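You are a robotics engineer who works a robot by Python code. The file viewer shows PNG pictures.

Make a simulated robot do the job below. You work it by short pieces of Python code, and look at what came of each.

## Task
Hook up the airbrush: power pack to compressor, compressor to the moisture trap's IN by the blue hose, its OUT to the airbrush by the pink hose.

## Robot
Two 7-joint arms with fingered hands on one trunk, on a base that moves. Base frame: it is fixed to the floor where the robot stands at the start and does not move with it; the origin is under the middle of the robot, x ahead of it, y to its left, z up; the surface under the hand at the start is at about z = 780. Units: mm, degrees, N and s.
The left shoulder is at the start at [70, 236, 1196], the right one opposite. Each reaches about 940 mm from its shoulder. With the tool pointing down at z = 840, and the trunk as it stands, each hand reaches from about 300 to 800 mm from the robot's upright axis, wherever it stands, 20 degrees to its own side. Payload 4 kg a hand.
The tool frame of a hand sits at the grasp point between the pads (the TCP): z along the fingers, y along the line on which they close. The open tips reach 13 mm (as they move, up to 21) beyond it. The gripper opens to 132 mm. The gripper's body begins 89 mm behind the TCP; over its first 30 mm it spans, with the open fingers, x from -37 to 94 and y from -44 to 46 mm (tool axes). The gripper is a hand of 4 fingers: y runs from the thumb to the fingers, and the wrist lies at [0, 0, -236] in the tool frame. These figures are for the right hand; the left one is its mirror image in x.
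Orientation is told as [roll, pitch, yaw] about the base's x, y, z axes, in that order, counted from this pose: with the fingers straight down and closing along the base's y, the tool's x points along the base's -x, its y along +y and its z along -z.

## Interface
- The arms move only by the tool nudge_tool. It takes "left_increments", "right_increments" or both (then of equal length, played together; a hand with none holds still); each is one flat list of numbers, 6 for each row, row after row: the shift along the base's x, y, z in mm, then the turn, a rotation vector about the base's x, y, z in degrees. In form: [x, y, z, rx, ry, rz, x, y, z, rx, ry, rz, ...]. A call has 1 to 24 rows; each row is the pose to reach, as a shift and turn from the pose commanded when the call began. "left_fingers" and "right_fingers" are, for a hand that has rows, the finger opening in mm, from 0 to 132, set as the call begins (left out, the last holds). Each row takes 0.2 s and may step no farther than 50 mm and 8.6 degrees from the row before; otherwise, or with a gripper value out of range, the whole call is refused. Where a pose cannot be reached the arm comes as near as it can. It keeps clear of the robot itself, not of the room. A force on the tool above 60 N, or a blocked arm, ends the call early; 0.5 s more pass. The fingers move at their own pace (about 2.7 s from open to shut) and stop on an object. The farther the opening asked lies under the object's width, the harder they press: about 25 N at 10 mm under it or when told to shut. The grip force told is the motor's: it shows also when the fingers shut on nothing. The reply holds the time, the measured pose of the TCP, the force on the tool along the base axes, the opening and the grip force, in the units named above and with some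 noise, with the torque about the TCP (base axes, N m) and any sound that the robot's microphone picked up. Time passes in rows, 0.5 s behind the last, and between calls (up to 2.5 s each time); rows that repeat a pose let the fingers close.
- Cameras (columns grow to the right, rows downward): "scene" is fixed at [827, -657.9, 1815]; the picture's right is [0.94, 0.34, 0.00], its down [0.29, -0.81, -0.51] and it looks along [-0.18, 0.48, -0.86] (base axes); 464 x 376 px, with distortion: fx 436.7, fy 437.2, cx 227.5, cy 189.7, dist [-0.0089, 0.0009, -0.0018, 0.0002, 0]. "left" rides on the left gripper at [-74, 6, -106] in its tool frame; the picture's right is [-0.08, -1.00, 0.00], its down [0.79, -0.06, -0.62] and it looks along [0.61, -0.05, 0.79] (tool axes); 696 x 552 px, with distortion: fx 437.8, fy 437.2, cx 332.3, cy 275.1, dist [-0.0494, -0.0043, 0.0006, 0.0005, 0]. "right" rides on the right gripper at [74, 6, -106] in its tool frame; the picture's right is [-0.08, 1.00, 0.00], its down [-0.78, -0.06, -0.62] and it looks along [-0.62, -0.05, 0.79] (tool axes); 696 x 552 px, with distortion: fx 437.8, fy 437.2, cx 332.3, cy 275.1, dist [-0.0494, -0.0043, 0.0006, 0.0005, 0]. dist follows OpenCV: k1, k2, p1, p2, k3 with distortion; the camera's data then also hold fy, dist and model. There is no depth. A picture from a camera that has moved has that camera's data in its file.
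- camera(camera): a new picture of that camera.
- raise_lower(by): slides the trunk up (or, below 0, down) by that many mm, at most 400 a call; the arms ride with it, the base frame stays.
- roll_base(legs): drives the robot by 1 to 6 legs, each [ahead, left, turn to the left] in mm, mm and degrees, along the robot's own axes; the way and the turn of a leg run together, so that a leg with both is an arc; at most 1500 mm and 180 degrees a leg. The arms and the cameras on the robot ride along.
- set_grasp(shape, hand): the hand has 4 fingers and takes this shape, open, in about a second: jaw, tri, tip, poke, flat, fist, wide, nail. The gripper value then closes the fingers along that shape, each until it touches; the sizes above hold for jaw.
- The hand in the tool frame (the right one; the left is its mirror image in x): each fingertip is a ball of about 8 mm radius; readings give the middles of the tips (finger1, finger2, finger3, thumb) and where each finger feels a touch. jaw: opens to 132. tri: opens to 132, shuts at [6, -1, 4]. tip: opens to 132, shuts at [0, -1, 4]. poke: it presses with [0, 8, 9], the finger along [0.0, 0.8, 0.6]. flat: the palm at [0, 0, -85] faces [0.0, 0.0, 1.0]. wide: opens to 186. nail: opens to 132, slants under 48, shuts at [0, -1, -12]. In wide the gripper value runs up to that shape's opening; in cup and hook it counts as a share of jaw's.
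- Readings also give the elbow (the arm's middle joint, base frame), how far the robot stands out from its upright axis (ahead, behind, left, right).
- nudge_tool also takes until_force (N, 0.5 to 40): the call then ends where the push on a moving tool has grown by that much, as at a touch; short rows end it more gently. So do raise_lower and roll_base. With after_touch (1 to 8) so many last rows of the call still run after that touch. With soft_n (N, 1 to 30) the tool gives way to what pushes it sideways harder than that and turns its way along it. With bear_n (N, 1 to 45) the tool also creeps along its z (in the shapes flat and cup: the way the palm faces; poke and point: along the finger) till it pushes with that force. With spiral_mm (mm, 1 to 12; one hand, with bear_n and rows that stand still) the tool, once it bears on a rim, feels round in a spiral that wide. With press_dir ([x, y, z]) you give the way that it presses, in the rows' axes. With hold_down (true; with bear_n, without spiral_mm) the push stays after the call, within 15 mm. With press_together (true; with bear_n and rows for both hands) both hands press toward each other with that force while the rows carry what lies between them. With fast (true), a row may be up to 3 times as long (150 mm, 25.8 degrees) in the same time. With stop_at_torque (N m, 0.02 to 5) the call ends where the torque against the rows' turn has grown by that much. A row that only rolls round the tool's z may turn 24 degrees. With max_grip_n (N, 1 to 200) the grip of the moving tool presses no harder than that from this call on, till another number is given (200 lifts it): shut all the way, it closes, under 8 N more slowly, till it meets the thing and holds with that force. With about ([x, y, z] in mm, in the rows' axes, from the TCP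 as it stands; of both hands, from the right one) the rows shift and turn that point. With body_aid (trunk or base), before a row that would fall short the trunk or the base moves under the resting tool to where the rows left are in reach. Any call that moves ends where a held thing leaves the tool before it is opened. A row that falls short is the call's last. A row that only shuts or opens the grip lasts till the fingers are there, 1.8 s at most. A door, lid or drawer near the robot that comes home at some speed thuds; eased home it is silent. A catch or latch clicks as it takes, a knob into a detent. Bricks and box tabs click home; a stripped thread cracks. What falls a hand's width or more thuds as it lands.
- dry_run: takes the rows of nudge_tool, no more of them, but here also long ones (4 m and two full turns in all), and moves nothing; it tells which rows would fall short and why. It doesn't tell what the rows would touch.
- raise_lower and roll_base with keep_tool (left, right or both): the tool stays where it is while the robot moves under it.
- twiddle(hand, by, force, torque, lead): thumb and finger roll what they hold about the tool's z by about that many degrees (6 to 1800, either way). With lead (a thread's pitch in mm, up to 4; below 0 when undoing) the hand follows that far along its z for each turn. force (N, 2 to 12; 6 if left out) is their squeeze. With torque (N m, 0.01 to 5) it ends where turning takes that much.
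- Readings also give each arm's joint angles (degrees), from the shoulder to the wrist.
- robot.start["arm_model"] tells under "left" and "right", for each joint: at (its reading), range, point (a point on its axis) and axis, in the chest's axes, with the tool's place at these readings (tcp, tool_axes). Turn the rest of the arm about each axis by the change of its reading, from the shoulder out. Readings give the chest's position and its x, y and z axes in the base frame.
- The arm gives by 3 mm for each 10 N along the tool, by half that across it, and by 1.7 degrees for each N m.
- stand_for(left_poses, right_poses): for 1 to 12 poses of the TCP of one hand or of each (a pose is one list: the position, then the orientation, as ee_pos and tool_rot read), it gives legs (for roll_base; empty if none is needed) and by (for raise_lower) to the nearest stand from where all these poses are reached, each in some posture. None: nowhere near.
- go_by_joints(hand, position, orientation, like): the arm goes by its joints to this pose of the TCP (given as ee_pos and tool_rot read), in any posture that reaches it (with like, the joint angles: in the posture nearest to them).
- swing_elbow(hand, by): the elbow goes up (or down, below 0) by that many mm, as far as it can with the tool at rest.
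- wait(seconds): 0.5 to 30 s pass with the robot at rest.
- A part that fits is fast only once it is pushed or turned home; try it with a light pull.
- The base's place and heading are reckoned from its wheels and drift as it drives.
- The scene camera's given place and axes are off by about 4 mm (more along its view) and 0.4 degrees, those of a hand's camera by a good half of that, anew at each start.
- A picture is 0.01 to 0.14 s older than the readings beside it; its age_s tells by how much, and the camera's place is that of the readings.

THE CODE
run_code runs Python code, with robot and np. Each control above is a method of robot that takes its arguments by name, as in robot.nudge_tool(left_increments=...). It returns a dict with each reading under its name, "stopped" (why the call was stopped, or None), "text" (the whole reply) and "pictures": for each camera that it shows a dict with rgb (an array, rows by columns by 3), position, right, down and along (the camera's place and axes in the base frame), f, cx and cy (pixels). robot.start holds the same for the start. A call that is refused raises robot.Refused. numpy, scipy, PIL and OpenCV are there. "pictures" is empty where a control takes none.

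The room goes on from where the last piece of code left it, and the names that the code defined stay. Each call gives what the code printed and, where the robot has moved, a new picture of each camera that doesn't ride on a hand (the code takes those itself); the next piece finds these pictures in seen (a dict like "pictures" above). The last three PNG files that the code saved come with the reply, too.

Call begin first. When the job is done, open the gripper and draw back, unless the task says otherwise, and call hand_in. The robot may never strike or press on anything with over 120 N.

Request:
begin()

```text
The code runs in /workdir/runs/start0.
time: 0.0
left_ee_pos: [552.1, 112.6, 1107.1]
left_tool_rot: [0.1, 0.2, 0.0]
left_ft_force: [-0.7, 0.3, -0.3]
left_ft_torque: [0.01, -0.02, 0.02]
left_gripper_width: 131.6
left_grip_force: 0.1
left_shape: jaw
left_fingertips: [[-22.8, 74.4, 4.9], [-0.2, 74.6, 4.8], [23.3, 74.0, 4.8], [0.3, -76.1, 5.1]]
left_joint angles: [131.3, 17.8, -114.6, 85.9, -83.7, 39.4, -118.3]
left_elbow: [335.7, 312.2, 1408.4]
right_ee_pos: [557.8, -383.9, 1119.8]
right_tool_rot: [0.1, 0.2, 0.0]
right_ft_force: [0.1, -0.6, -0.5]
right_ft_torque: [-0.01, 0.03, -0.02]
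right_gripper_width: 131.7
right_grip_force: 0.1
right_shape: jaw
right_fingertips: [[23.4, 74.9, 4.5], [0.2, 74.4, 5.6], [-23.1, 74.1, 5.0], [-0.1, -74.8, 3.3]]
right_joint angles: [-33.3, 146.2, 31.2, 82.7, -78.3, 45.8, 29.6]
right_elbow: [256.1, -416.4, 1430.3]
trunk travel left (down, up): [-675.0, 265.0]
robot x, y, heading: [-0.9, -2.1, -0.1]
stands out: [653.0, 288.0, 392.0, 498.0]
chest position: [4.7, -0.6, 1195.2]
chest axes: [[1.0, 0.0, -0.0037], [0.0, 1.0, 0.0008], [0.0037, -0.0008, 1.0]]
at 0 s; pictures: scene
```

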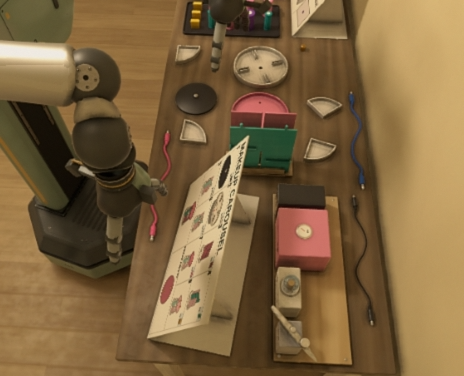

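```python
from PIL import Image
import numpy as np, cv2
print(robot.start.keys())
print(robot.start['arm_model'])
def save(p,name,scale=1,crop=None):
    im=Image.fromarray(p['rgb'])
    if crop: im=im.crop(crop)
    if scale!=1: im=im.resize((int(im.width*scale),int(im.height*scale)),Image.LANCZOS)
    im.save(name)
s=robot.camera(camera='scene'); print(s.keys()); print({k:v for k,v in s['pictures']['scene'].items() if k!='rgb'})
save(s['pictures']['scene'],'scene.png',3)
l=robot.camera(camera='left'); r=robot.camera(camera='right')
save(l['pictures']['left'],'l.png',1.5); save(r['pictures']['right'],'r.png',1.5)
print({k:v for k,v in r['pictures']['right'].items() if k!='rgb'})
```

```text
dict_keys(['stopped', 'text', 'time', 'left_ee_pos', 'left_tool_rot', 'left_ft_force', 'left_ft_torque', 'left_gripper_width', 'left_grip_force', 'left_shape', 'left_fingertips', 'left_joint angles', 'left_elbow', 'right_ee_pos', 'right_tool_rot', 'right_ft_force', 'right_ft_torque', 'right_gripper_width', 'right_grip_force', 'right_shape', 'right_fingertips', 'right_joint angles', 'right_elbow', 'trunk travel left (down, up)', 'robot x, y, heading', 'stands out', 'chest position', 'chest axes', 'pictures', 'arm_model'])
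{'left': {'at': [131.34, 17.75, -114.59, 85.85, -83.7, 39.41, -118.34], 'range': [[-66.0, 170.0], [-23.0, 147.0], [-147.0, 147.0], [2.0, 144.0], [-84.0, 84.0], [-115.0, 115.0], [-172.0, 172.0]], 'point': [[65.5, 163.2, 0.4], [65.5, 236.5, 0.3], [139.8, 268.3, 66.1], [328.2, 315.4, 215.7], [499.0, 91.1, 213.2], [543.3, 114.7, 152.8], [543.6, 114.7, 97.8]], 'axis': [[0.0, -1.0, 0.0008], [-0.6634, 0.0006, 0.7483], [-0.7126, -0.3054, -0.6315], [0.5083, 0.3957, -0.7649], [-0.6758, -0.3673, -0.6391], [-0.4748, 0.8801, -0.0037], [-0.0065, 0.0006, 1.0]], 'slides': [False, False, False, False, False, False, False], 'tcp': [544.8, 114.6, -83.5], 'tool_axes': [[-1.0, -0.0001, -0.0065], [-0.0001, 1.0, -0.0006], [0.0065, -0.0006, -1.0]]}, 'right': {'at': [-33.33, 146.24, 31.2, 82.71, -78.27, 45.84, 29.58], 'range': [[-66.0, 170.0], [-23.0, 147.0], [-147.0, 147.0], [2.0, 144.0], [-84.0, 84.0], [-115.0, 115.0], [-172.0, 172.0]], 'point': [[65.5, -161.3, 0.7], [65.5, -234.5, 0.7], [112.9, -292.4, 73.3], [250.7, -413.9, 235.7], [520.3, -333.0, 220.1], [548.5, -382.0, 165.6], [548.8, -382.0, 110.6]], 'axis': [[0.0, -1.0, 0.0008], [-0.8376, 0.0004, 0.5463], [0.4542, -0.5552, 0.6968], [-0.1743, 0.7116, 0.6806], [0.3396, -0.6053, 0.7199], [0.8696, 0.4937, 0.005], [0.0061, -0.0007, -1.0]], 'slides': [False, False, False, False, False, False, False], 'tcp': [549.9, -382.1, -70.7], 'tool_axes': [[-1.0, 0.0, -0.0061], [0.0, 1.0, -0.0007], [0.0061, -0.0007, -1.0]]}}
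dict_keys(['stopped', 'text', 'taken', 'pictures'])
{'position': array([ 827. , -657.9, 1815. ]), 'right': array([0.9393, 0.3431, 0.    ]), 'down': array([ 0.2949, -0.8073, -0.5112]), 'along': array([-0.1754,  0.4802, -0.8595]), 'f': 436.7, 'cx': 227.5, 'cy': 189.7, 'fy': 437.2, 'dist': array([-0.0089,  0.0009, -0.0018,  0.0002,  0.    ]), 'model': 'radial', 'age_s': 0.112}
{'position': array([ 483.9, -378.9, 1225.9]), 'right': array([7.69e-02, 9.97e-01, 6.00e-04]), 'down': array([ 0.7861, -0.0609,  0.6151]), 'along': array([ 0.6133, -0.0469, -0.7884]), 'f': 437.8, 'cx': 332.3, 'cy': 275.1, 'fy': 437.2, 'dist': array([-0.0494, -0.0043,  0.0006,  0.0005,  0.    ]), 'model': 'radial', 'age_s': 0.108}
at 0 s; pictures: scene.png, l.png, r.png
```

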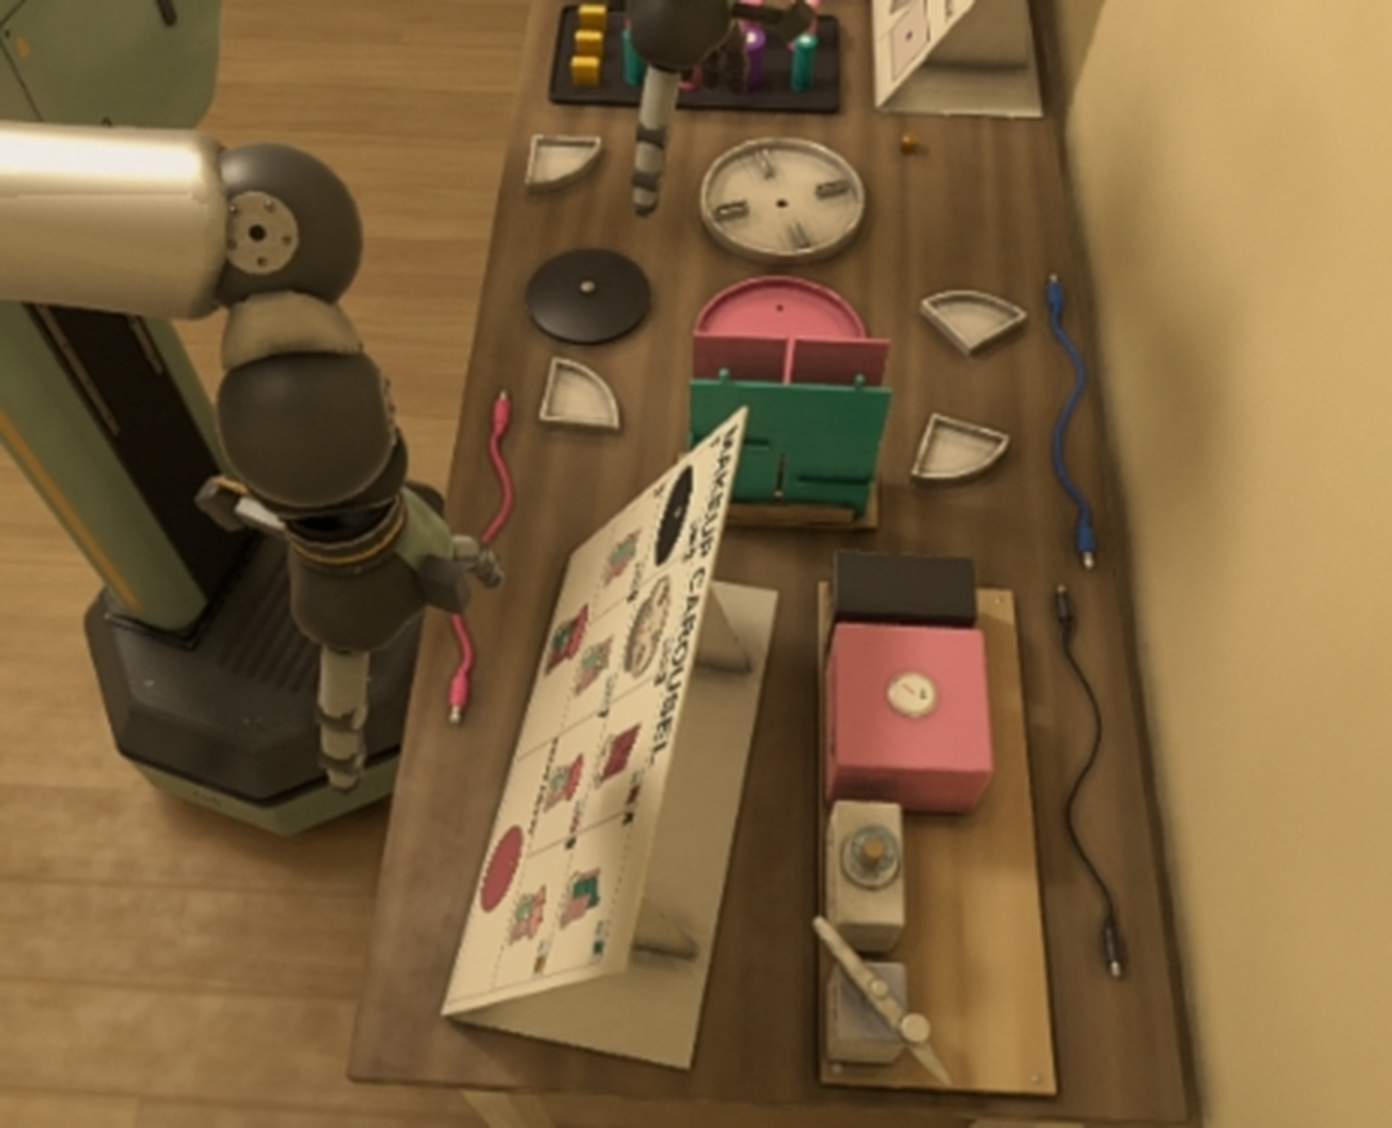

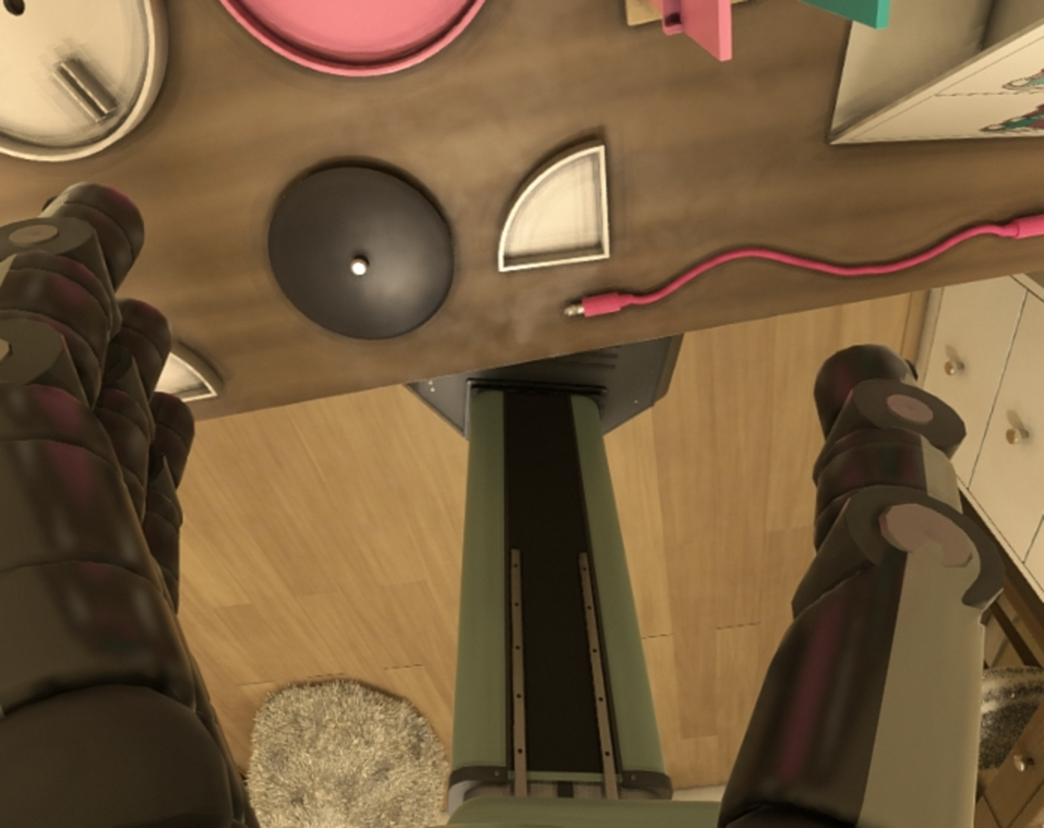

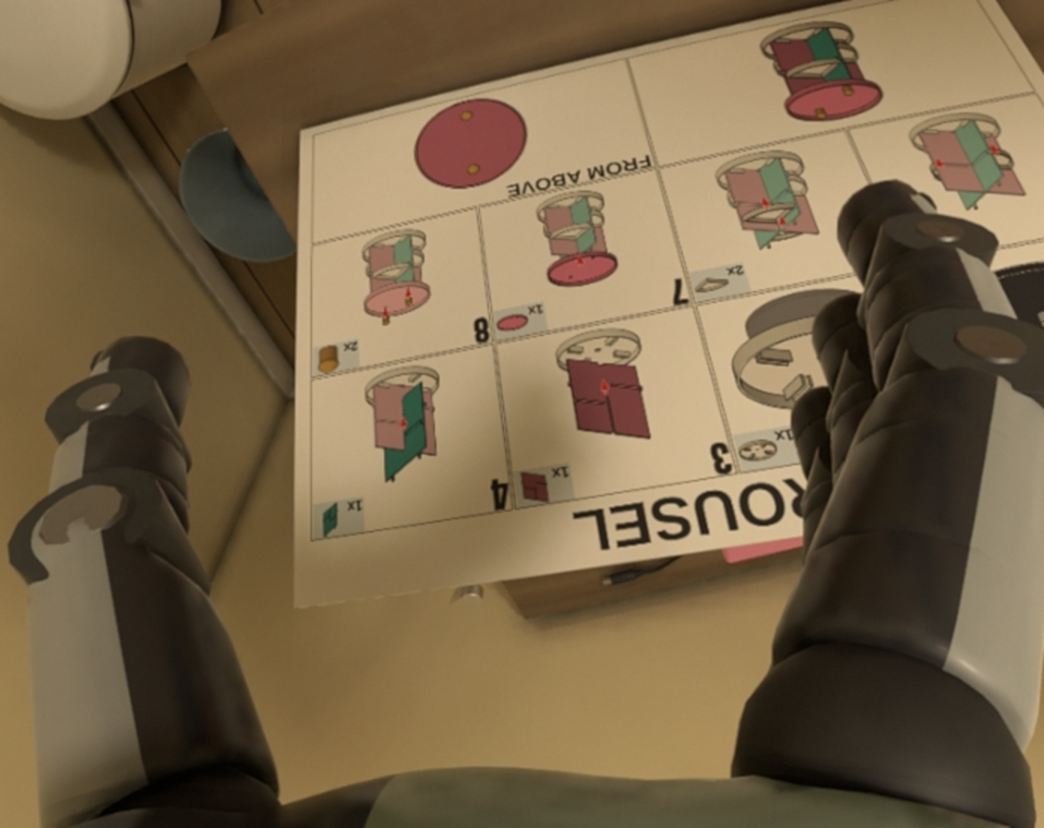

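```python
from scipy.spatial.transform import Rotation as Rot
np.set_printoptions(precision=1,suppress=True,linewidth=150)
def Kd(p): return np.array([[p['f'],0,p['cx']],[0,p['fy'],p['cy']],[0,0,1.]]),np.array(p['dist'],float)
def ray(p,u,v):
    K,d=Kd(p); x,y=cv2.undistortPoints(np.array([[[u,v]]],float),K,d)[0,0]
    r=x*np.array(p['right'])+y*np.array(p['down'])+np.array(p['along']); return np.array(p['position'],float),r/np.linalg.norm(r)
def onz(p,u,v,z=780):
    o,r=ray(p,u,v); return o+r*(z-o[2])/r[2]
def proj(p,X):
    K,d=Kd(p); X=np.atleast_2d(np.array(X,float))-np.array(p['position'])
    c=np.stack([X@np.array(p['right']),X@np.array(p['down']),X@np.array(p['along'])],1)
    return cv2.projectPoints(c,np.zeros(3),np.zeros(3),K,d)[0][:,0]
def tri(obs):
    A=np.zeros((3,3));b=np.zeros(3);L=[]
    for p,u,v in obs:
        o,r=ray(p,u,v);M=np.eye(3)-np.outer(r,r);A+=M;b+=M@o;L.append((o,M))
    X=np.linalg.solve(A,b);return X,[round(float(np.linalg.norm(M@(X-o))),1) for o,M in L]
S0=s['pictures']['scene'];L0=l['pictures']['left'];R0=r['pictures']['right']
for n,(u,v) in dict(pinkA=(503,395),pinkB=(456,720),blueA=(1053,278),blueB=(1089,565),blkA=(1061,587),blkB=(1116,973),boardFL=(820,583),boardBL=(1013,590),boardFR=(822,1082),boardBR=(1055,1092),tblFR=(349,1078),tblBR=(1187,1118),tblF=(530,0),tblB=(1040,60),cardBR=(690,1066),cardBL=(778,592),cardFR=(443,1015),cardFL=(568,558)).items():
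    print(n,onz(S0,(u+.5)/3-.5,(v+.5)/3-.5))
print(onz(L0,567/1.5,311/1.5), onz(L0,832/1.5,142/1.5), onz(R0,300/1.5,130/1.5))
print(tri([(S0,625/3,972/3),(R0,295/1.5,606/1.5)]))
print(tri([(S0,443/3,1015/3),(R0,300/1.5,130/1.5)]))
save(S0,'scene.png',6,(250,170,410,376))
```

```text
pinkA [376.9  49.3 780. ]
pinkB [ 483.2 -287.9  780. ]
blueA [860.2 392.2 780. ]
blueB [965.1  53.5 780. ]
blkA [945.6  21.5 780. ]
blkB [1057.4 -307.1  780. ]
boardFL [737.7 -49.7 780. ]
boardBL [905.1   3.4 780. ]
boardFR [ 865.7 -462.2  780. ]
boardBR [1031.  -409.7  780. ]
tblFR [ 532.3 -581.3  780. ]
tblBR [1126.6 -394.4  780. ]
tblF [155.4 625.9 780. ]
tblB [773.2 732.  780. ]
cardBR [ 769.1 -485.3  780. ]
cardBL [704.5 -71.9 780. ]
cardFR [ 578.7 -515.4  780. ]
cardFL [ 511.1 -104.1  780. ]
[387.7  47.1 780. ] [ 525.5 -106.2  780. ] [ 587.4 -516.5  780. ]
(array([ 731.7, -493.1, 1043.3]), [0.6, 0.6])
(array([ 583.6, -515.4,  789.2]), [2.4, 2.4])
at 0 s; pictures: scene.png
```

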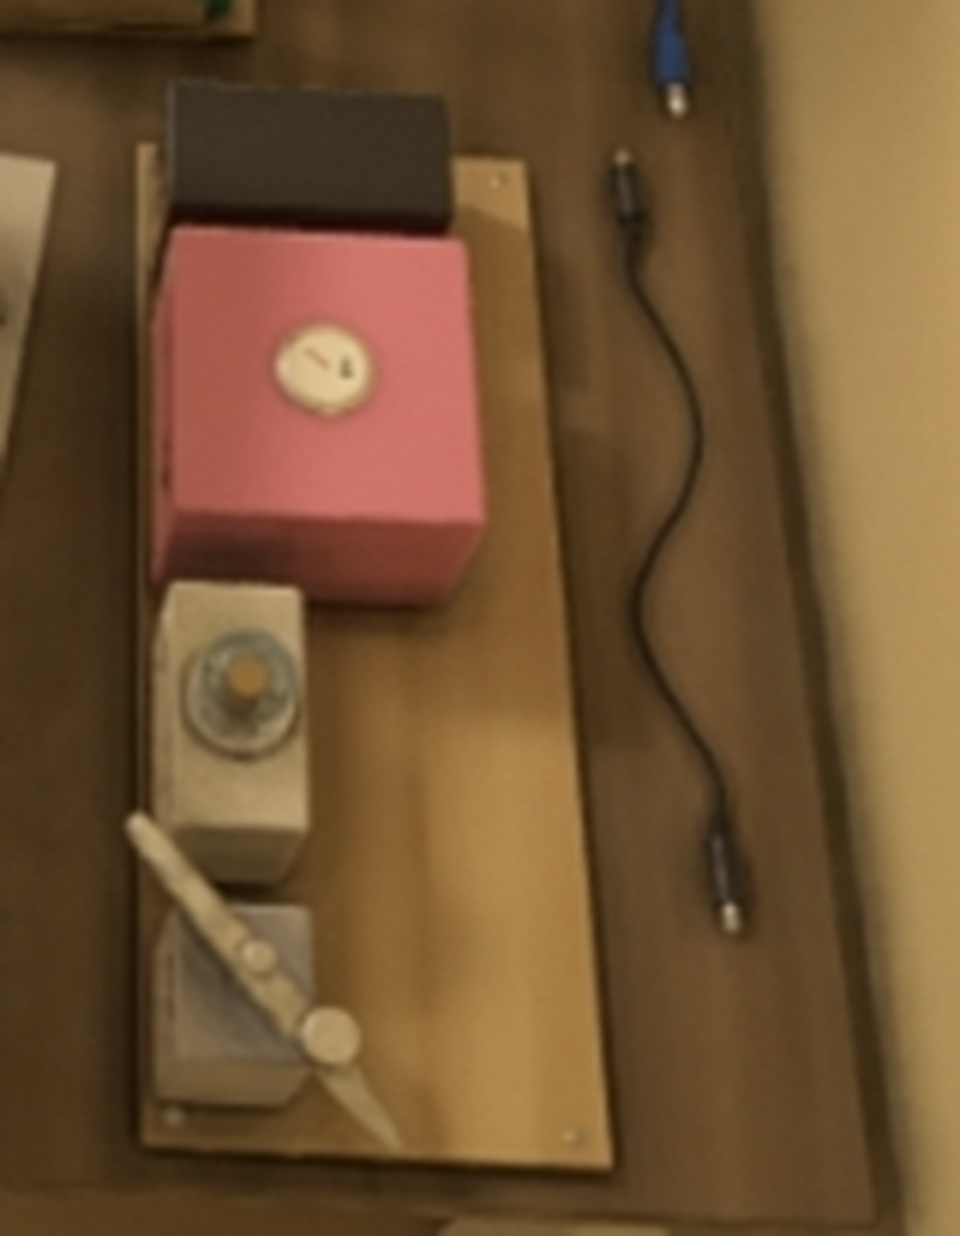

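```python
TH=np.radians(17.4)
U=np.array([np.cos(TH),np.sin(TH),0]);V=np.array([-np.sin(TH),np.cos(TH),0]);Z=np.array([0,0,1.])
TB=np.stack([U,V,Z],1)
def T2B(p): return TB@np.array(p,float)
def B2T(p): return TB.T@np.array(p,float)
RD=np.diag([-1.,1,-1])
def rpy2R(r): return Rot.from_euler('xyz',r,degrees=True).as_matrix()@RD
def R2rpy(R): return Rot.from_matrix(R@RD.T).as_euler('xyz',degrees=True)
def rv(v): return Rot.from_rotvec(np.array(v,float),degrees=True).as_matrix()
last=dict(robot.start)
def upd(r):
    global last
    last.update({k:v for k,v in r.items() if k!='pictures'}); return r
def pose(h): return np.array(last[h+'_ee_pos'],float),rpy2R(last[h+'_tool_rot'])
def st(h,r=None):
    p,R=pose(h)
    print(h,'T',B2T(p),'rpy',np.array(last[h+'_tool_rot']),'F_T',B2T(last[h+'_ft_force']),'w',last[h+'_gripper_width'],'g',last[h+'_grip_force'],'elb',B2T(last[h+'_elbow']),'q',np.array(last[h+'_joint angles']),'stop',last.get('stopped'))
def rows_to(h,p,R,step=40,astep=7,nmin=1):
    p0,R0=pose(h); d=np.array(p,float)-p0; w=Rot.from_matrix(R@R0.T).as_rotvec(degrees=True)
    n=int(max(nmin,np.ceil(np.linalg.norm(d)/step),np.ceil(np.linalg.norm(w)/astep)))
    return [list(d*i/n)+list(w*i/n) for i in range(1,n+1)]
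def flat(rows): return [float(x) for r in rows for x in r]
def nud(h,rows,fingers=None,**kw):
    a={h+'_increments':flat(rows)}
    if fingers is not None: a[h+'_fingers']=fingers
    return upd(robot.nudge_tool(**a,**kw))
def goto(h,p,R=None,step=40,astep=7,fingers=None,**kw):
    if R is None: R=pose(h)[1]
    for it in range(6):
        rows=rows_to(h,p,R,step,astep)
        r=nud(h,rows[:24],fingers,**kw)
        if len(rows)<=24 or r['stopped']: break
    if r['stopped']: print('STOP',r['stopped'])
    return r
def dry(h,p,R):
    p0,R0=pose(h); d=np.array(p,float)-p0; w=Rot.from_matrix(R@R0.T).as_rotvec(degrees=True)
    r=robot.dry_run(**{h+'_increments':flat([list(d)+list(w)])}); return r['text']
def cam(c):
    return robot.camera(camera=c)['pictures'][c]
def RT(r,p,y): return TB@rpy2R([r,p,y])
tp=T2B([640,-480,1130]);tR=RT(0,0,0)
print(dry('right',tp,tR))
print(B2T(pose('right')[0]),B2T(pose('left')[0]))
```

```text
right hand would fall short: row 1 (row 1: joint 2, 5 at its end (1 is at the shoulder); short by 208.0 mm and 16.0 degrees; another posture of the arm reaches the last pose; with body_aid the robot looks for a place from which the rows are in reach)
right fingertips at the last pose, as now bent (base frame): [[709.0, -202.0, 1126.0], [731.0, -195.0, 1126.0], [753.0, -188.0, 1126.0], [776.0, -337.0, 1127.0]]
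[ 417.5 -533.1 1119.8] [ 560.5  -57.7 1107.1]
at 0 s; pictures: scene
```

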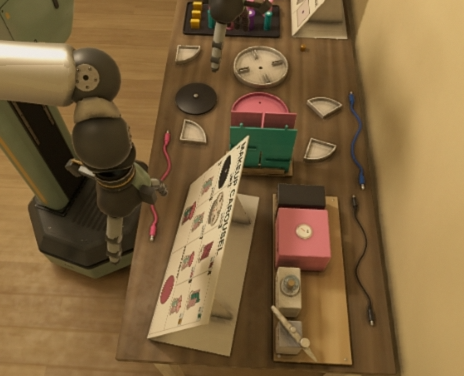

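```python
for n,(u,v,z) in dict(cab1=(925,290,0),cab2=(905,370,0),cab3=(965,490,0),baseR=(683,338,200),baseL=(405,385,200),rug=(350,680,0)).items():
    print(n,B2T(onz(L0,u/1.5,v/1.5,z)))
for n,(u,v,z) in dict(b1=(410,770,200),b2=(265,800,200),b3=(120,750,200),b4=(87,620,200),b5=(285,832,60),leg=(510,1128,500)).items():
    print(n,onz(S0,u/3,v/3,z))
p,R=pose('right')
goto('right',p+[0,0,30],rpy2R([0,0,-60]));st('right');P1=cam('right');save(P1,'a.png',1.3)
goto('right',p+[0,0,30],rpy2R([0,0,-120]));st('right');P2=cam('right');save(P2,'b.png',1.3)
```

```text
cab1 [-176.  -804.9    0. ]
cab2 [-381.4 -792.5    0. ]
cab3 [ -829.  -1016.9     0. ]
baseR [ -49.6 -261.1  200. ]
baseL [-37.8 260.7 200. ]
rug [-1343.3   912.4     0. ]
b1 [ 266.1 -167.5  200. ]
b2 [ 107.3 -270.1  200. ]
b3 [-108.4 -275.   200. ]
b4 [-259.5 -121.4  200. ]
b5 [  94.4 -268.4   60. ]
leg [ 615.6 -548.9  500. ]
right T [ 414.3 -531.7 1144.1] rpy [  0.5  -0.1 -50. ] F_T [ 0.2 -0.2  0.6] w 131.7 g 0.1 elb [ 120.5 -471.9 1427.2] q [-33.3 145.6  35.3  80.  -84.9  45.1  75.4] stop None
right T [ 415.6 -531.8 1144.6] rpy [  0.4  -0.1 -88.3] F_T [-0.1 -0.3  0.2] w 131.7 g 0.1 elb [ 119.2 -472.5 1430.2] q [-33.3 145.9  35.2  79.5 -85.   45.2 113.5] stop None
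at 4 s; pictures: scene, a.png, b.png
```

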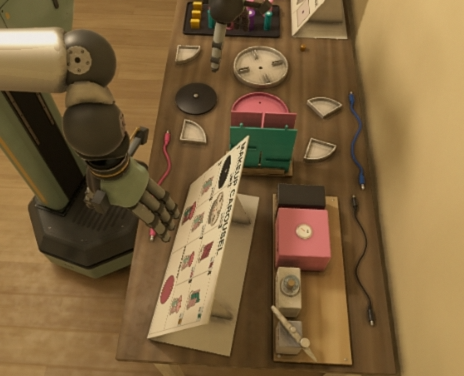

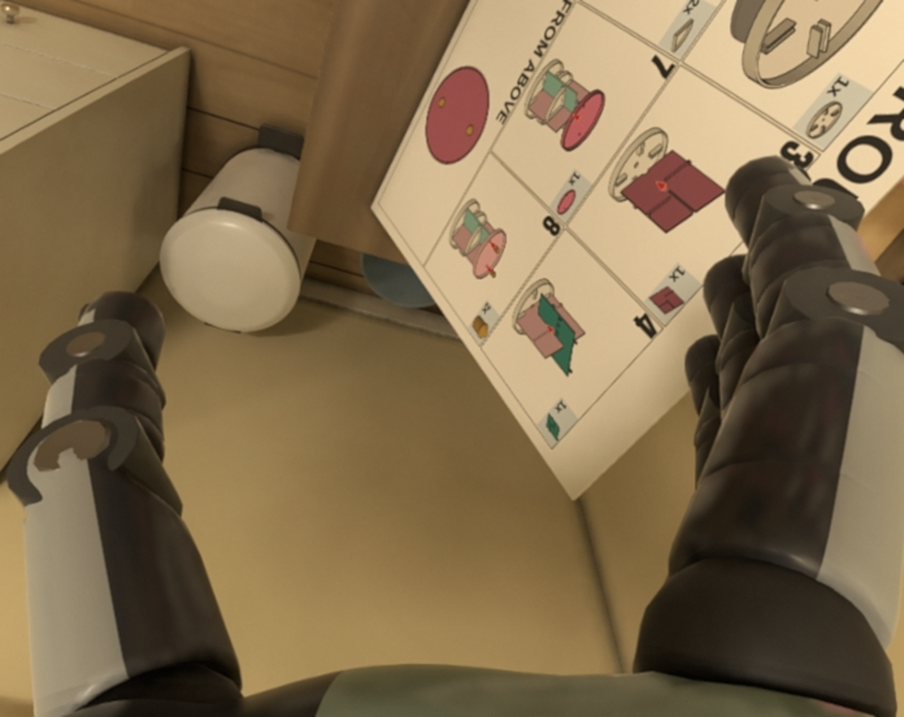

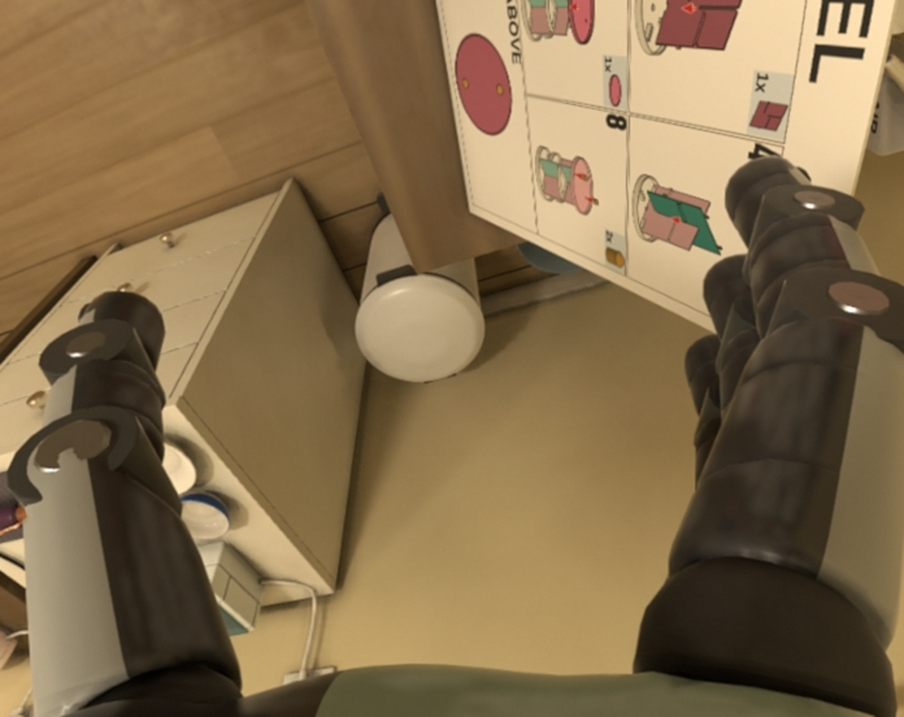

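```python
k=1.3
print('cab floor corner',B2T(tri([(P1,188/k,50/k),(P2,291/k,180/k)])[0]),B2T(onz(P2,291/k,180/k,0)))
print('bin lid',B2T(tri([(P1,231/k,270/k),(P2,421/k,328/k)])[0]))
print('wall base',B2T(onz(P2,500/k,318/k,0)),B2T(onz(P1,330/k,290/k,0)))
print('cab top corner',B2T(onz(P2,175/k,402/k,800)))
AM=robot.start['arm_model']
def fk(h,q,full=False):
    m=AM[h];R=np.eye(3);t=np.zeros(3);pts=[];axs=[]
    for i in range(7):
        a=np.array(m['axis'][i]);a=a/np.linalg.norm(a);c=np.array(m['point'][i])
        pts.append(R@c+t);axs.append(R@a)
        ang=np.radians(q[i]-m['at'][i]);Kx=np.array([[0,-a[2],a[1]],[a[2],0,-a[0]],[-a[1],a[0],0]])
        Ri=np.eye(3)+np.sin(ang)*Kx+(1-np.cos(ang))*Kx@Kx
        t=R@(c-Ri@c)+t;R=R@Ri
    p=R@np.array(m['tcp'])+t;Rt=R@np.array(m['tool_axes']).T
    return (p,Rt,np.array(pts),np.array(axs)) if full else (p,Rt)
def chest(): return np.array(last['chest position']),np.array(last['chest axes']).T
c,C=chest();p,R=fk('right',last['right_joint angles']);print(C@p+c,R2rpy(C@R),pose('right')[0])
def ik(h,p,R,q0,ch=None,iters=80,margin=3):
    c,C=ch if ch is not None else chest()
    pc=C.T@(np.array(p)-c);Rc=C.T@R;q=np.array(q0,float);rg=np.array(AM[h]['range'])
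    for it in range(iters):
        pp,RR,pts,axs=fk(h,q,True)
        e=np.r_[pc-pp,300*Rot.from_matrix(Rc@RR.T).as_rotvec()]
        if np.linalg.norm(e)<0.3:break
        J=np.r_[np.cross(axs,pp-pts).T,300*axs.T]
        for _ in range(2):
            dq=np.degrees(J.T@np.linalg.solve(J@J.T+200*np.eye(6),e))
            bad=((q<=rg[:,0]+margin+1e-6)&(dq<0))|((q>=rg[:,1]-margin-1e-6)&(dq>0))
            if not bad.any():break
            J[:,bad]=0
        dq*=min(1,20/np.abs(dq).max());q=np.clip(q+dq,rg[:,0]+margin,rg[:,1]-margin)
    return q,np.linalg.norm(e)
def iks(h,p,R,ch=None,n=30,seed=0):
    rng=np.random.default_rng(seed);rg=np.array(AM[h]['range']);out=[]
    c,C=ch if ch is not None else chest()
    for i in range(n):
        q,e=ik(h,p,R,rng.uniform(rg[:,0],rg[:,1]),ch)
        if e<1:
            pts=fk(h,q,True)[2]@C.T+c
            out.append((min((q-rg[:,0]).min(),(rg[:,1]-q).min()),q,B2T(pts[3]),B2T(pts[5])))
    out.sort(key=lambda x:-x[0]);return out
for o in iks('right',tp,tR,n=60)[:10]:print(o)
print(fk('right',[0]*7,True))
```

```text
cab floor corner [  62.4 -741.2  202.9] [ -10.3 -793.4    0. ]
bin lid [  210.5 -1045.1   357.2]
wall base [  326.6 -1320.8     0. ] [  387.7 -1260.8     0. ]
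cab top corner [  40.3 -754.2  800. ]
[ 551.9 -382.3 1147.5] [  0.7   0.  -88.4] [ 555.6 -383.2 1144.6]
(np.float64(4.868238346533715), array([  98.4,    1.2,   -6.4,   10.8,   18.1, -110.1, -126.6]), array([ 319.3, -350.5, 1276.9]), array([ 639.8, -479.9, 1366.3]))
(np.float64(4.527262338199748), array([  98.1,    4. ,    5.8,   11.5,  -18.4, -110.5,  -93.2]), array([ 311.6, -372.8, 1275. ]), array([ 639.6, -479.9, 1366.3]))
(np.float64(3.0), array([  96.3,    1.7,   -5.6,   15. ,   14.6, -112. , -123.3]), array([ 320.8, -354.6, 1264.6]), array([ 640.3, -480.1, 1366.4]))
(np.float64(3.0), array([  96.3,    1.7,   -5.7,   15. ,   14.6, -112. , -123.3]), array([ 320.8, -354.6, 1264.6]), array([ 640.3, -480.1, 1366.4]))
(np.float64(3.0), array([  96.3,    3.5,    5.1,   15. ,  -14.7, -112. ,  -96.7]), array([ 315. , -370.5, 1264.7]), array([ 640.3, -480.2, 1366.4]))
(array([  69.2, -235.2, -941.7]), array([[ 0.,  1.,  0.],
       [ 1., -0., -0.],
       [-0.,  0., -1.]]), array([[  65.5, -161.3,    0.7],
       [  65.5, -234.5,    0.7],
       [  66. , -234.6, -103.5],
       [  98.2, -234.8, -346.6],
       [  67.9, -235. , -626.9],
       [  68.2, -235.1, -705.4],
       [  68.5, -235.1, -760.4]]), array([[ 0., -1.,  0.],
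       [-1., -0., -0.],
       [ 0., -0., -1.],
       [-0., -1.,  0.],
       [-1., -0., -0.],
       [-0., -1.,  0.],
       [ 0., -0., -1.]]))
at 4 s; pictures: none, as the robot has not moved
```

```python
r=upd(robot.raise_lower(by=200));print(r['stopped'])
r=upd(robot.roll_base(legs=[[0,0,17.4],[60,-300,0]]));print(r['text'])
```

```text
None
time: 10.5
left_ee_pos: [642.3, 3.7, 1309.3]
left_tool_rot: [0.0, 0.1, 17.8]
left_ft_force: [0.4, -0.6, -0.6]
left_ft_torque: [-0.07, -0.02, 0.01]
left_gripper_width: 131.6
left_grip_force: 0.0
left_shape: jaw
left_fingertips: [[-22.8, 74.4, 4.9], [-0.2, 74.6, 4.8], [23.3, 74.0, 4.8], [0.3, -76.1, 5.1]]
left_joint angles: [131.4, 17.8, -114.5, 85.8, -83.9, 39.4, -118.5]
left_elbow: [375.5, 122.9, 1610.2]
right_ee_pos: [795.4, -467.8, 1347.8]
right_tool_rot: [0.7, -0.2, -70.4]
right_ft_force: [-0.1, -0.7, 0.7]
right_ft_torque: [-0.01, -0.01, 0.0]
right_gripper_width: 131.7
right_grip_force: 0.0
right_shape: jaw
right_fingertips: [[23.4, 74.9, 4.5], [0.2, 74.4, 5.6], [-23.1, 74.1, 5.0], [-0.1, -74.8, 3.3]]
right_joint angles: [-32.7, 146.3, 34.4, 79.9, -84.3, 45.8, 113.7]
right_elbow: [518.1, -592.2, 1633.7]
trunk travel left (down, up): [-874.0, 66.0]
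robot x, y, heading: [149.7, -276.6, 17.8]
stands out: [654.0, 288.0, 396.0, 493.0]
chest position: [155.7, -271.3, 1394.7]
chest axes: [[0.9525, 0.3046, -0.0035], [-0.3046, 0.9525, -0.0014], [0.0029, 0.0024, 1.0]]
at 11 s; pictures: scene
```

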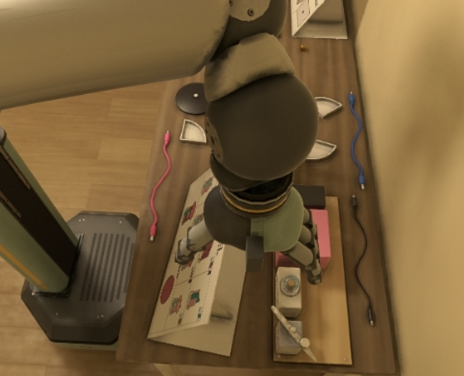

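```python
st('right');st('left')
for yaw in (0,):
  for o in iks('right',T2B([640,-480,1130]),RT(0,0,yaw),n=80)[:40:3]:print(o)
```

```text
right T [ 619.1 -684.3 1347.8] rpy [  0.7  -0.2 -70.4] F_T [-0.3 -0.6  0.7] w 131.7 g 0.0 elb [ 317.3 -720.  1633.7] q [-32.7 146.3  34.4  79.9 -84.3  45.8 113.7] stop None
left T [ 614.  -188.5 1309.3] rpy [ 0.   0.1 17.8] F_T [ 0.2 -0.7 -0.6] w 131.6 g 0.0 elb [ 395.1    5.  1610.2] q [ 131.4   17.8 -114.5   85.8  -83.9   39.4 -118.5] stop None
(np.float64(18.01171557706479), array([ 119.3,   24.3, -129. ,   92.4,  -62.8,   25.5,   65.4]), array([ 429.5, -658. , 1539. ]), array([ 640. , -480.1, 1366.3]))
(np.float64(11.010435923371702), array([ 112.7,   27.6, -117.8,   90.3,  -73. ,   20. ,   61.1]), array([ 436.6, -673.9, 1506.4]), array([ 640. , -480.1, 1366.4]))
(np.float64(5.395198957783947), array([ 108.4,   29. , -110.8,   88.9,  -78.6,   16.3,   59. ]), array([ 440.4, -680.5, 1486. ]), array([ 640.1, -480. , 1366.3]))
(np.float64(3.0), array([ 106.4,   29.5, -107.6,   88.3,  -81. ,   14.6,   58.1]), array([ 441.9, -682.8, 1476.8]), array([ 640.1, -480.1, 1366.3]))
at 11 s; pictures: none, as the robot has not moved
```

```python
def gj(h,p,R,like=None):
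    a=dict(hand=h,position=[float(x) for x in p],orientation=[float(x) for x in R2rpy(R)])
    if like is not None:a['like']=[float(x) for x in like]
    r=upd(robot.go_by_joints(**a));st(h);return r
o=iks('right',T2B([600,-600,1280]),RT(0,0,0),n=60);print(o[:3])
try:
    gj('right',T2B([600,-600,1280]),RT(0,0,0),like=[135,30,-135,90,-70,40,55])
except robot.Refused as e: print(e)
```

```text
[(np.float64(9.417915350841795), array([ 142.7,   35.9, -137.5,   96.7,  -74.6,   38.8,   48.8]), array([ 331.8, -724.4, 1616. ]), array([ 600.1, -600.1, 1516.3])), (np.float64(7.125378110355925), array([ 141.3,   36.9, -135. ,   96.3,  -76.9,   37.6,   48.1]), array([ 334.7, -728.5, 1609.8]), array([ 600. , -600. , 1516.3])), (np.float64(6.351740320291228), array([ 140.8,   37.2, -134.2,   96.1,  -77.6,   37.2,   47.8]), array([ 335.7, -729.9, 1607.6]), array([ 600.1, -600.1, 1516.3]))]
right T [ 600.2 -600.5 1280. ] rpy [ 0.   0.  17.5] F_T [-0.3  0.8  0.6] w 131.7 g 0.1 elb [ 334.4 -730.7 1607.1] q [ 141.5   37.3 -133.7   97.2  -77.9   37.2   48.7] stop None
at 18 s; pictures: scene
```

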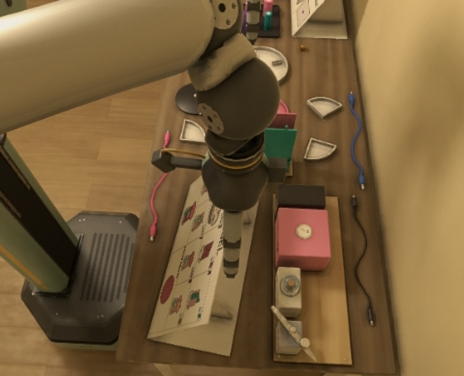

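```python
goto('right',T2B([640,-500,1130]),RT(0,15,0));st('right');P3=cam('right')
def saveR(p,name,scale=1.5,crop=None,rot=180):
    im=Image.fromarray(p['rgb'])
    if crop: im=im.crop(crop)
    im=im.resize((int(im.width*scale),int(im.height*scale)),Image.LANCZOS).rotate(rot,expand=True);im.save(name)
save(P3,'a.png',2);print(B2T(P3['position']),B2T(P3['along']))
```

```text
right T [ 641.6 -500.9 1127.5] rpy [ 0.2 14.9 17.3] F_T [-0.1 -0.2 -0.2] w 131.7 g 0.1 elb [ 450.6 -612.6 1523.6] q [ 116.    15.4 -135.7   73.8  -70.4   46.3   50.7] stop None
[ 596.6 -495.  1250.6] [ 0.4 -0.  -0.9]
at 20 s; pictures: scene, a.png
```

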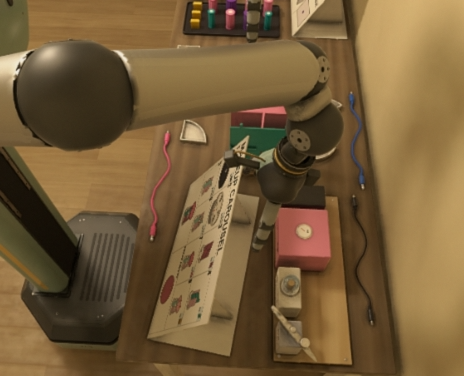

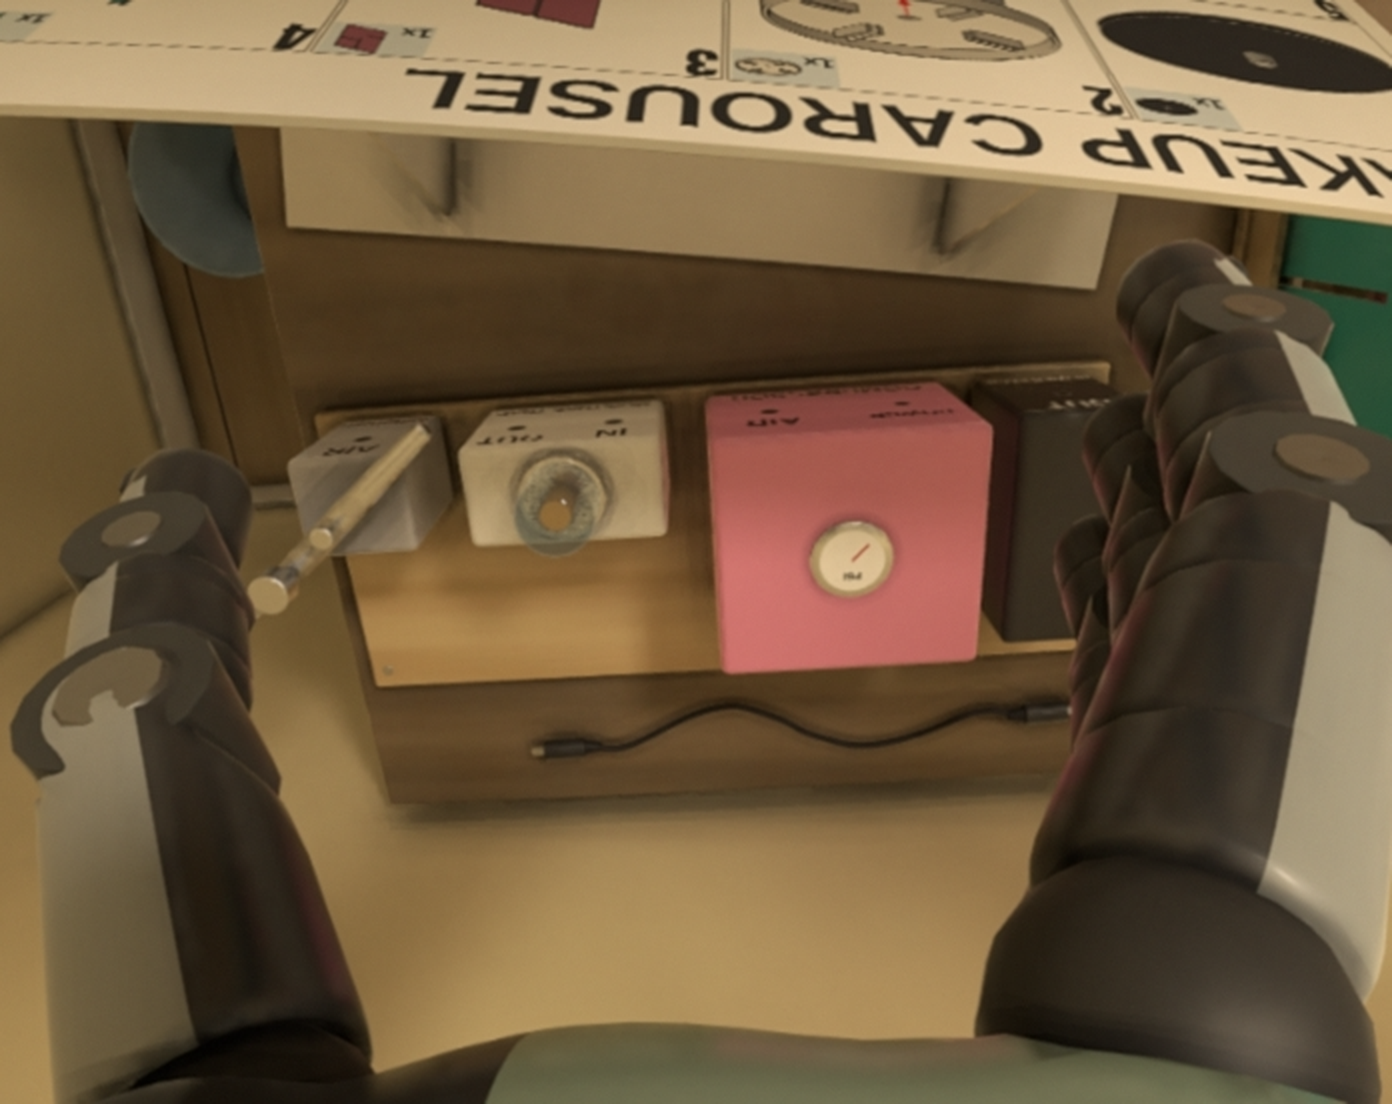

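```python
goto('right',T2B([660,-500,1150]),RT(0,15,0))
ims=[]
for sh in ['tip','tri','nail','jaw']:
    r=upd(robot.set_grasp(shape=sh,hand='right'));print(sh,'open',r['right_fingertips'],r['right_gripper_width'])
    for w in (40,12):
        r=nud('right',[[0]*6]*2,w);r=upd(robot.wait(seconds=1));print(w,r['right_fingertips'],r['right_gripper_width'])
    a=cam('right')['rgb'];b=cam('scene')['rgb'][80:310,170:370]
    ims.append(np.hstack([a,cv2.resize(b,(480,552),interpolation=cv2.INTER_CUBIC)]))
Image.fromarray(np.vstack(ims[:2])).save('a.png');Image.fromarray(np.vstack(ims[2:])).save('b.png')
```

```text
tip open [[23.3, 100.6, -9.9], [0.2, 74.4, 5.6], [-23.0, 99.7, -9.6], [-0.5, -75.7, 4.1]] 131.8
40 [[22.6, 101.9, -12.8], [-0.6, 28.3, 4.6], [-23.1, 102.9, -13.7], [-0.2, -29.9, 3.9]] 38.9
12 [[23.5, 96.5, -6.8], [0.1, 15.0, 5.6], [-23.4, 96.1, -6.4], [0.1, -15.1, 4.5]] 11.3
tri open [[23.1, 75.5, 4.9], [0.0, 72.5, 6.4], [-23.0, 99.2, -8.7], [0.7, -71.7, 4.8]] 122.6
40 [[23.6, 28.4, 4.7], [0.1, 26.4, 4.4], [-22.6, 103.4, -12.3], [-0.1, -29.3, 2.9]] 39.6
12 [[22.6, 13.1, 5.2], [0.2, 13.7, 4.7], [-22.7, 103.3, -12.9], [0.1, -14.7, 3.0]] 11.8
nail open [[22.8, 98.2, -9.4], [0.4, 73.1, 5.9], [-22.7, 103.3, -12.9], [-0.4, -70.3, 6.3]] 131.9
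40 [[22.6, 103.4, -12.1], [0.0, 28.2, -10.9], [-22.7, 103.3, -12.9], [-0.8, -30.2, -12.8]] 40.0
12 [[22.2, 101.9, -11.9], [-0.2, 13.7, -11.4], [-23.1, 102.0, -12.0], [-0.1, -15.6, -12.4]] 11.7
jaw open [[23.3, 74.2, 4.5], [0.0, 69.1, 7.4], [-23.1, 76.4, 4.8], [1.0, -73.3, 4.2]] 131.7
40 [[22.3, 27.5, 5.2], [0.1, 27.7, 5.0], [-23.1, 28.0, 5.7], [0.2, -30.3, 3.4]] 40.2
12 [[23.2, 13.6, 5.9], [0.2, 13.2, 6.3], [-22.8, 13.4, 6.6], [-0.3, -16.1, 2.9]] 12.2
at 52 s; pictures: scene, a.png, b.png
```

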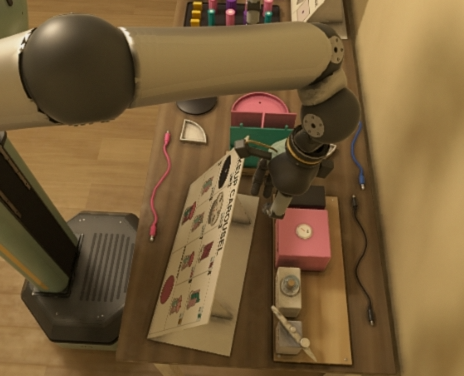

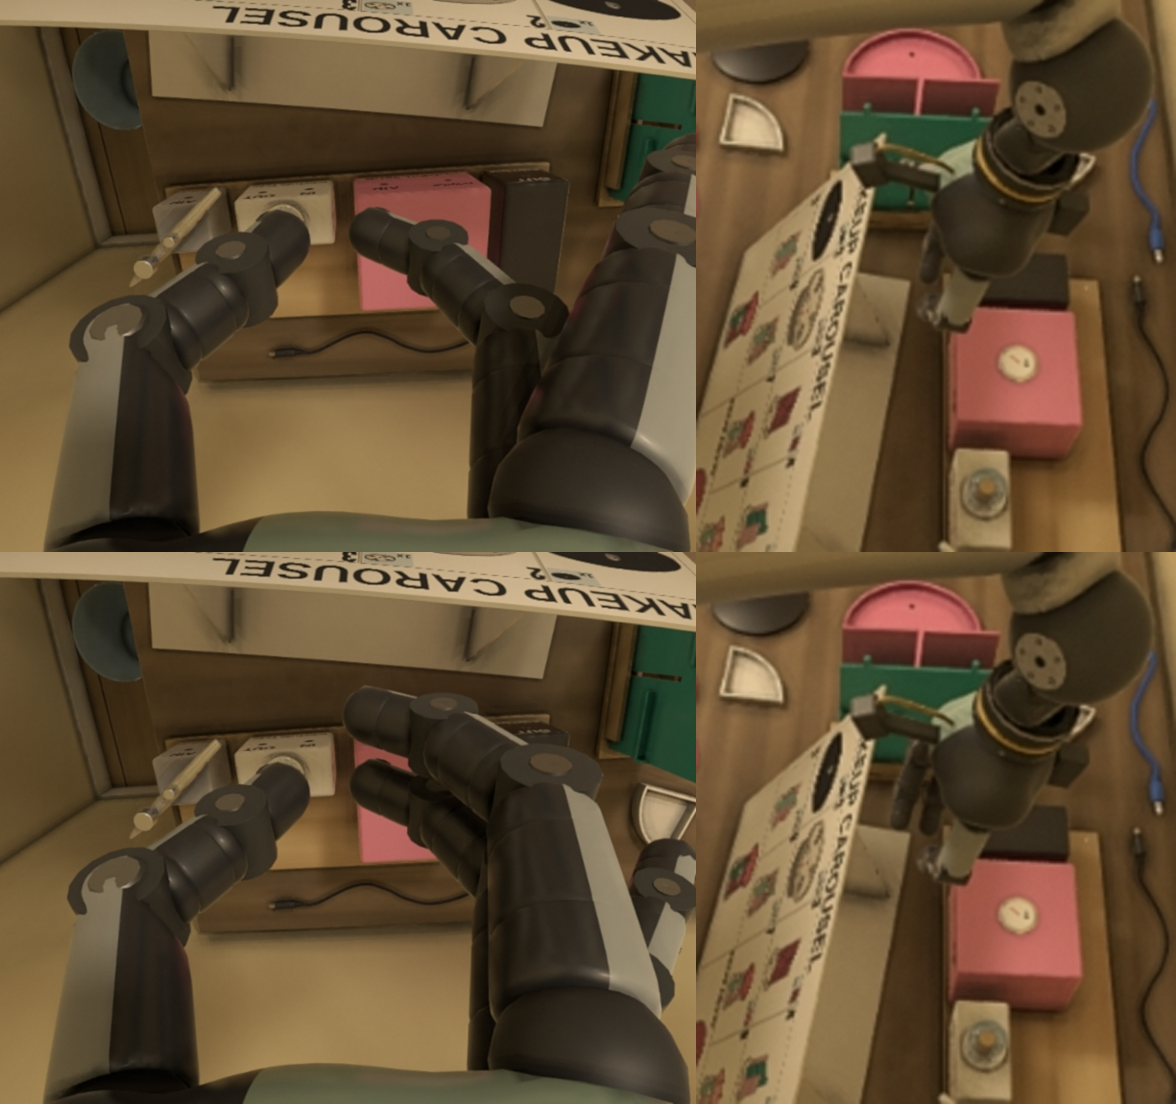

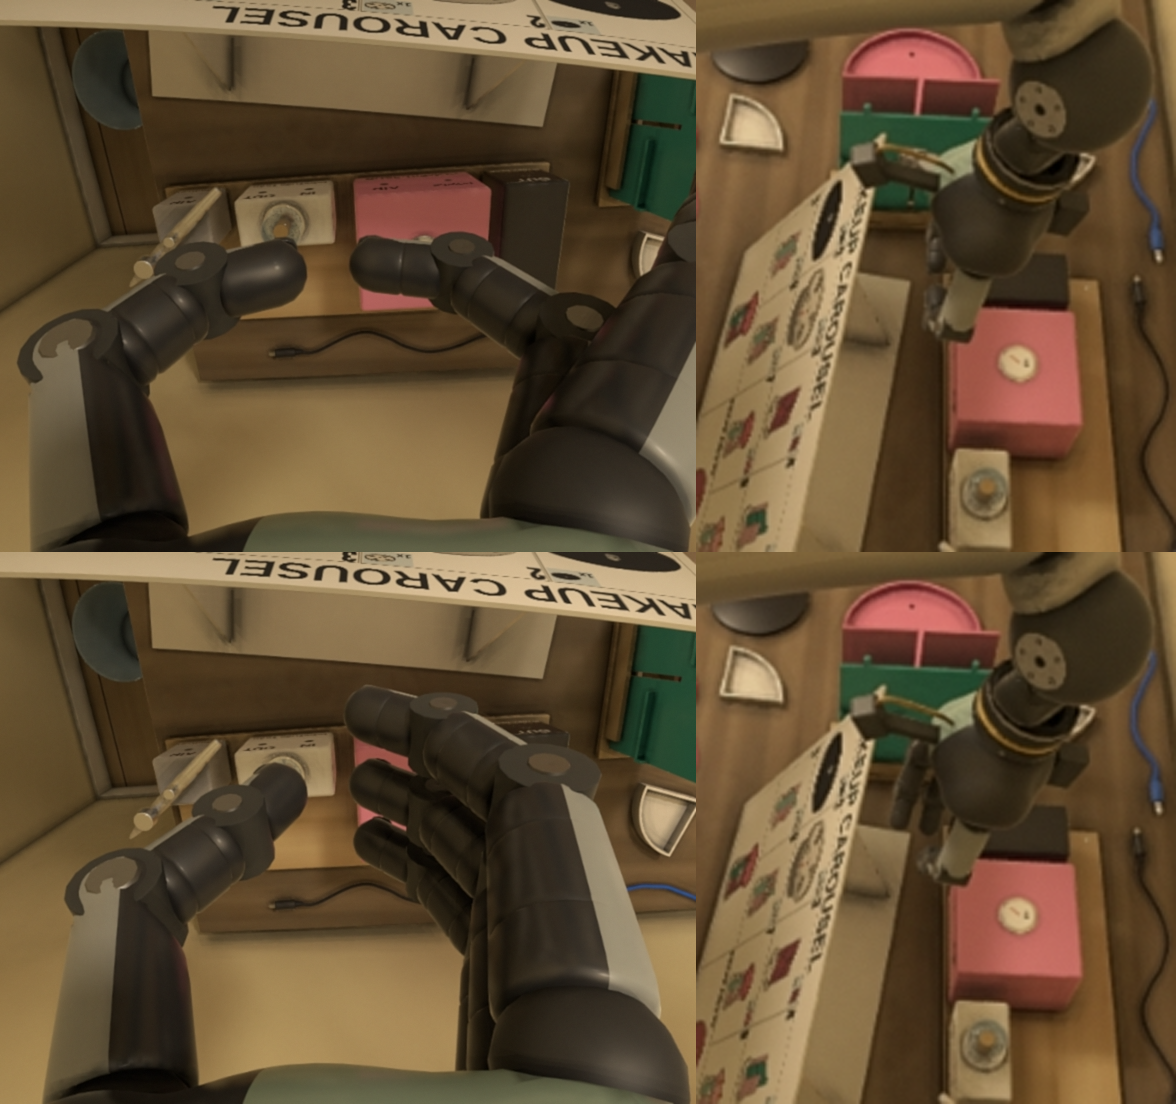

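```python
upd(robot.set_grasp(shape='tip',hand='right'))
views={}
def look(name,h='right',scale=2):
    upd(robot.wait(seconds=0.5));p=cam(h);views[name]=p;save(p,name+'.png',scale);return p
goto('right',T2B([690,-580,1080]),RT(0,10,0));st('right');look('v1')
goto('right',T2B([720,-380,1080]),RT(0,10,0));st('right');look('v2')
```

```text
right T [ 688.3 -581.  1081.2] rpy [ 0.2 10.2 17.3] F_T [-0.1 -0.3  0. ] w 131.9 g 0.1 elb [ 457.4 -636.3 1475.6] q [ 108.4   19.6 -137.    61.7  -70.    40.6   38.4] stop None
right T [ 719.4 -377.9 1078.9] rpy [ 0.1 10.1 17.4] F_T [0.3 0.1 0.1] w 131.9 g 0.1 elb [ 468.6 -445.9 1419. ] q [  97.8  -12.9 -145.4   28.4  -74.7   59.9   41.3] stop None
at 58 s; pictures: scene, v1.png, v2.png
```

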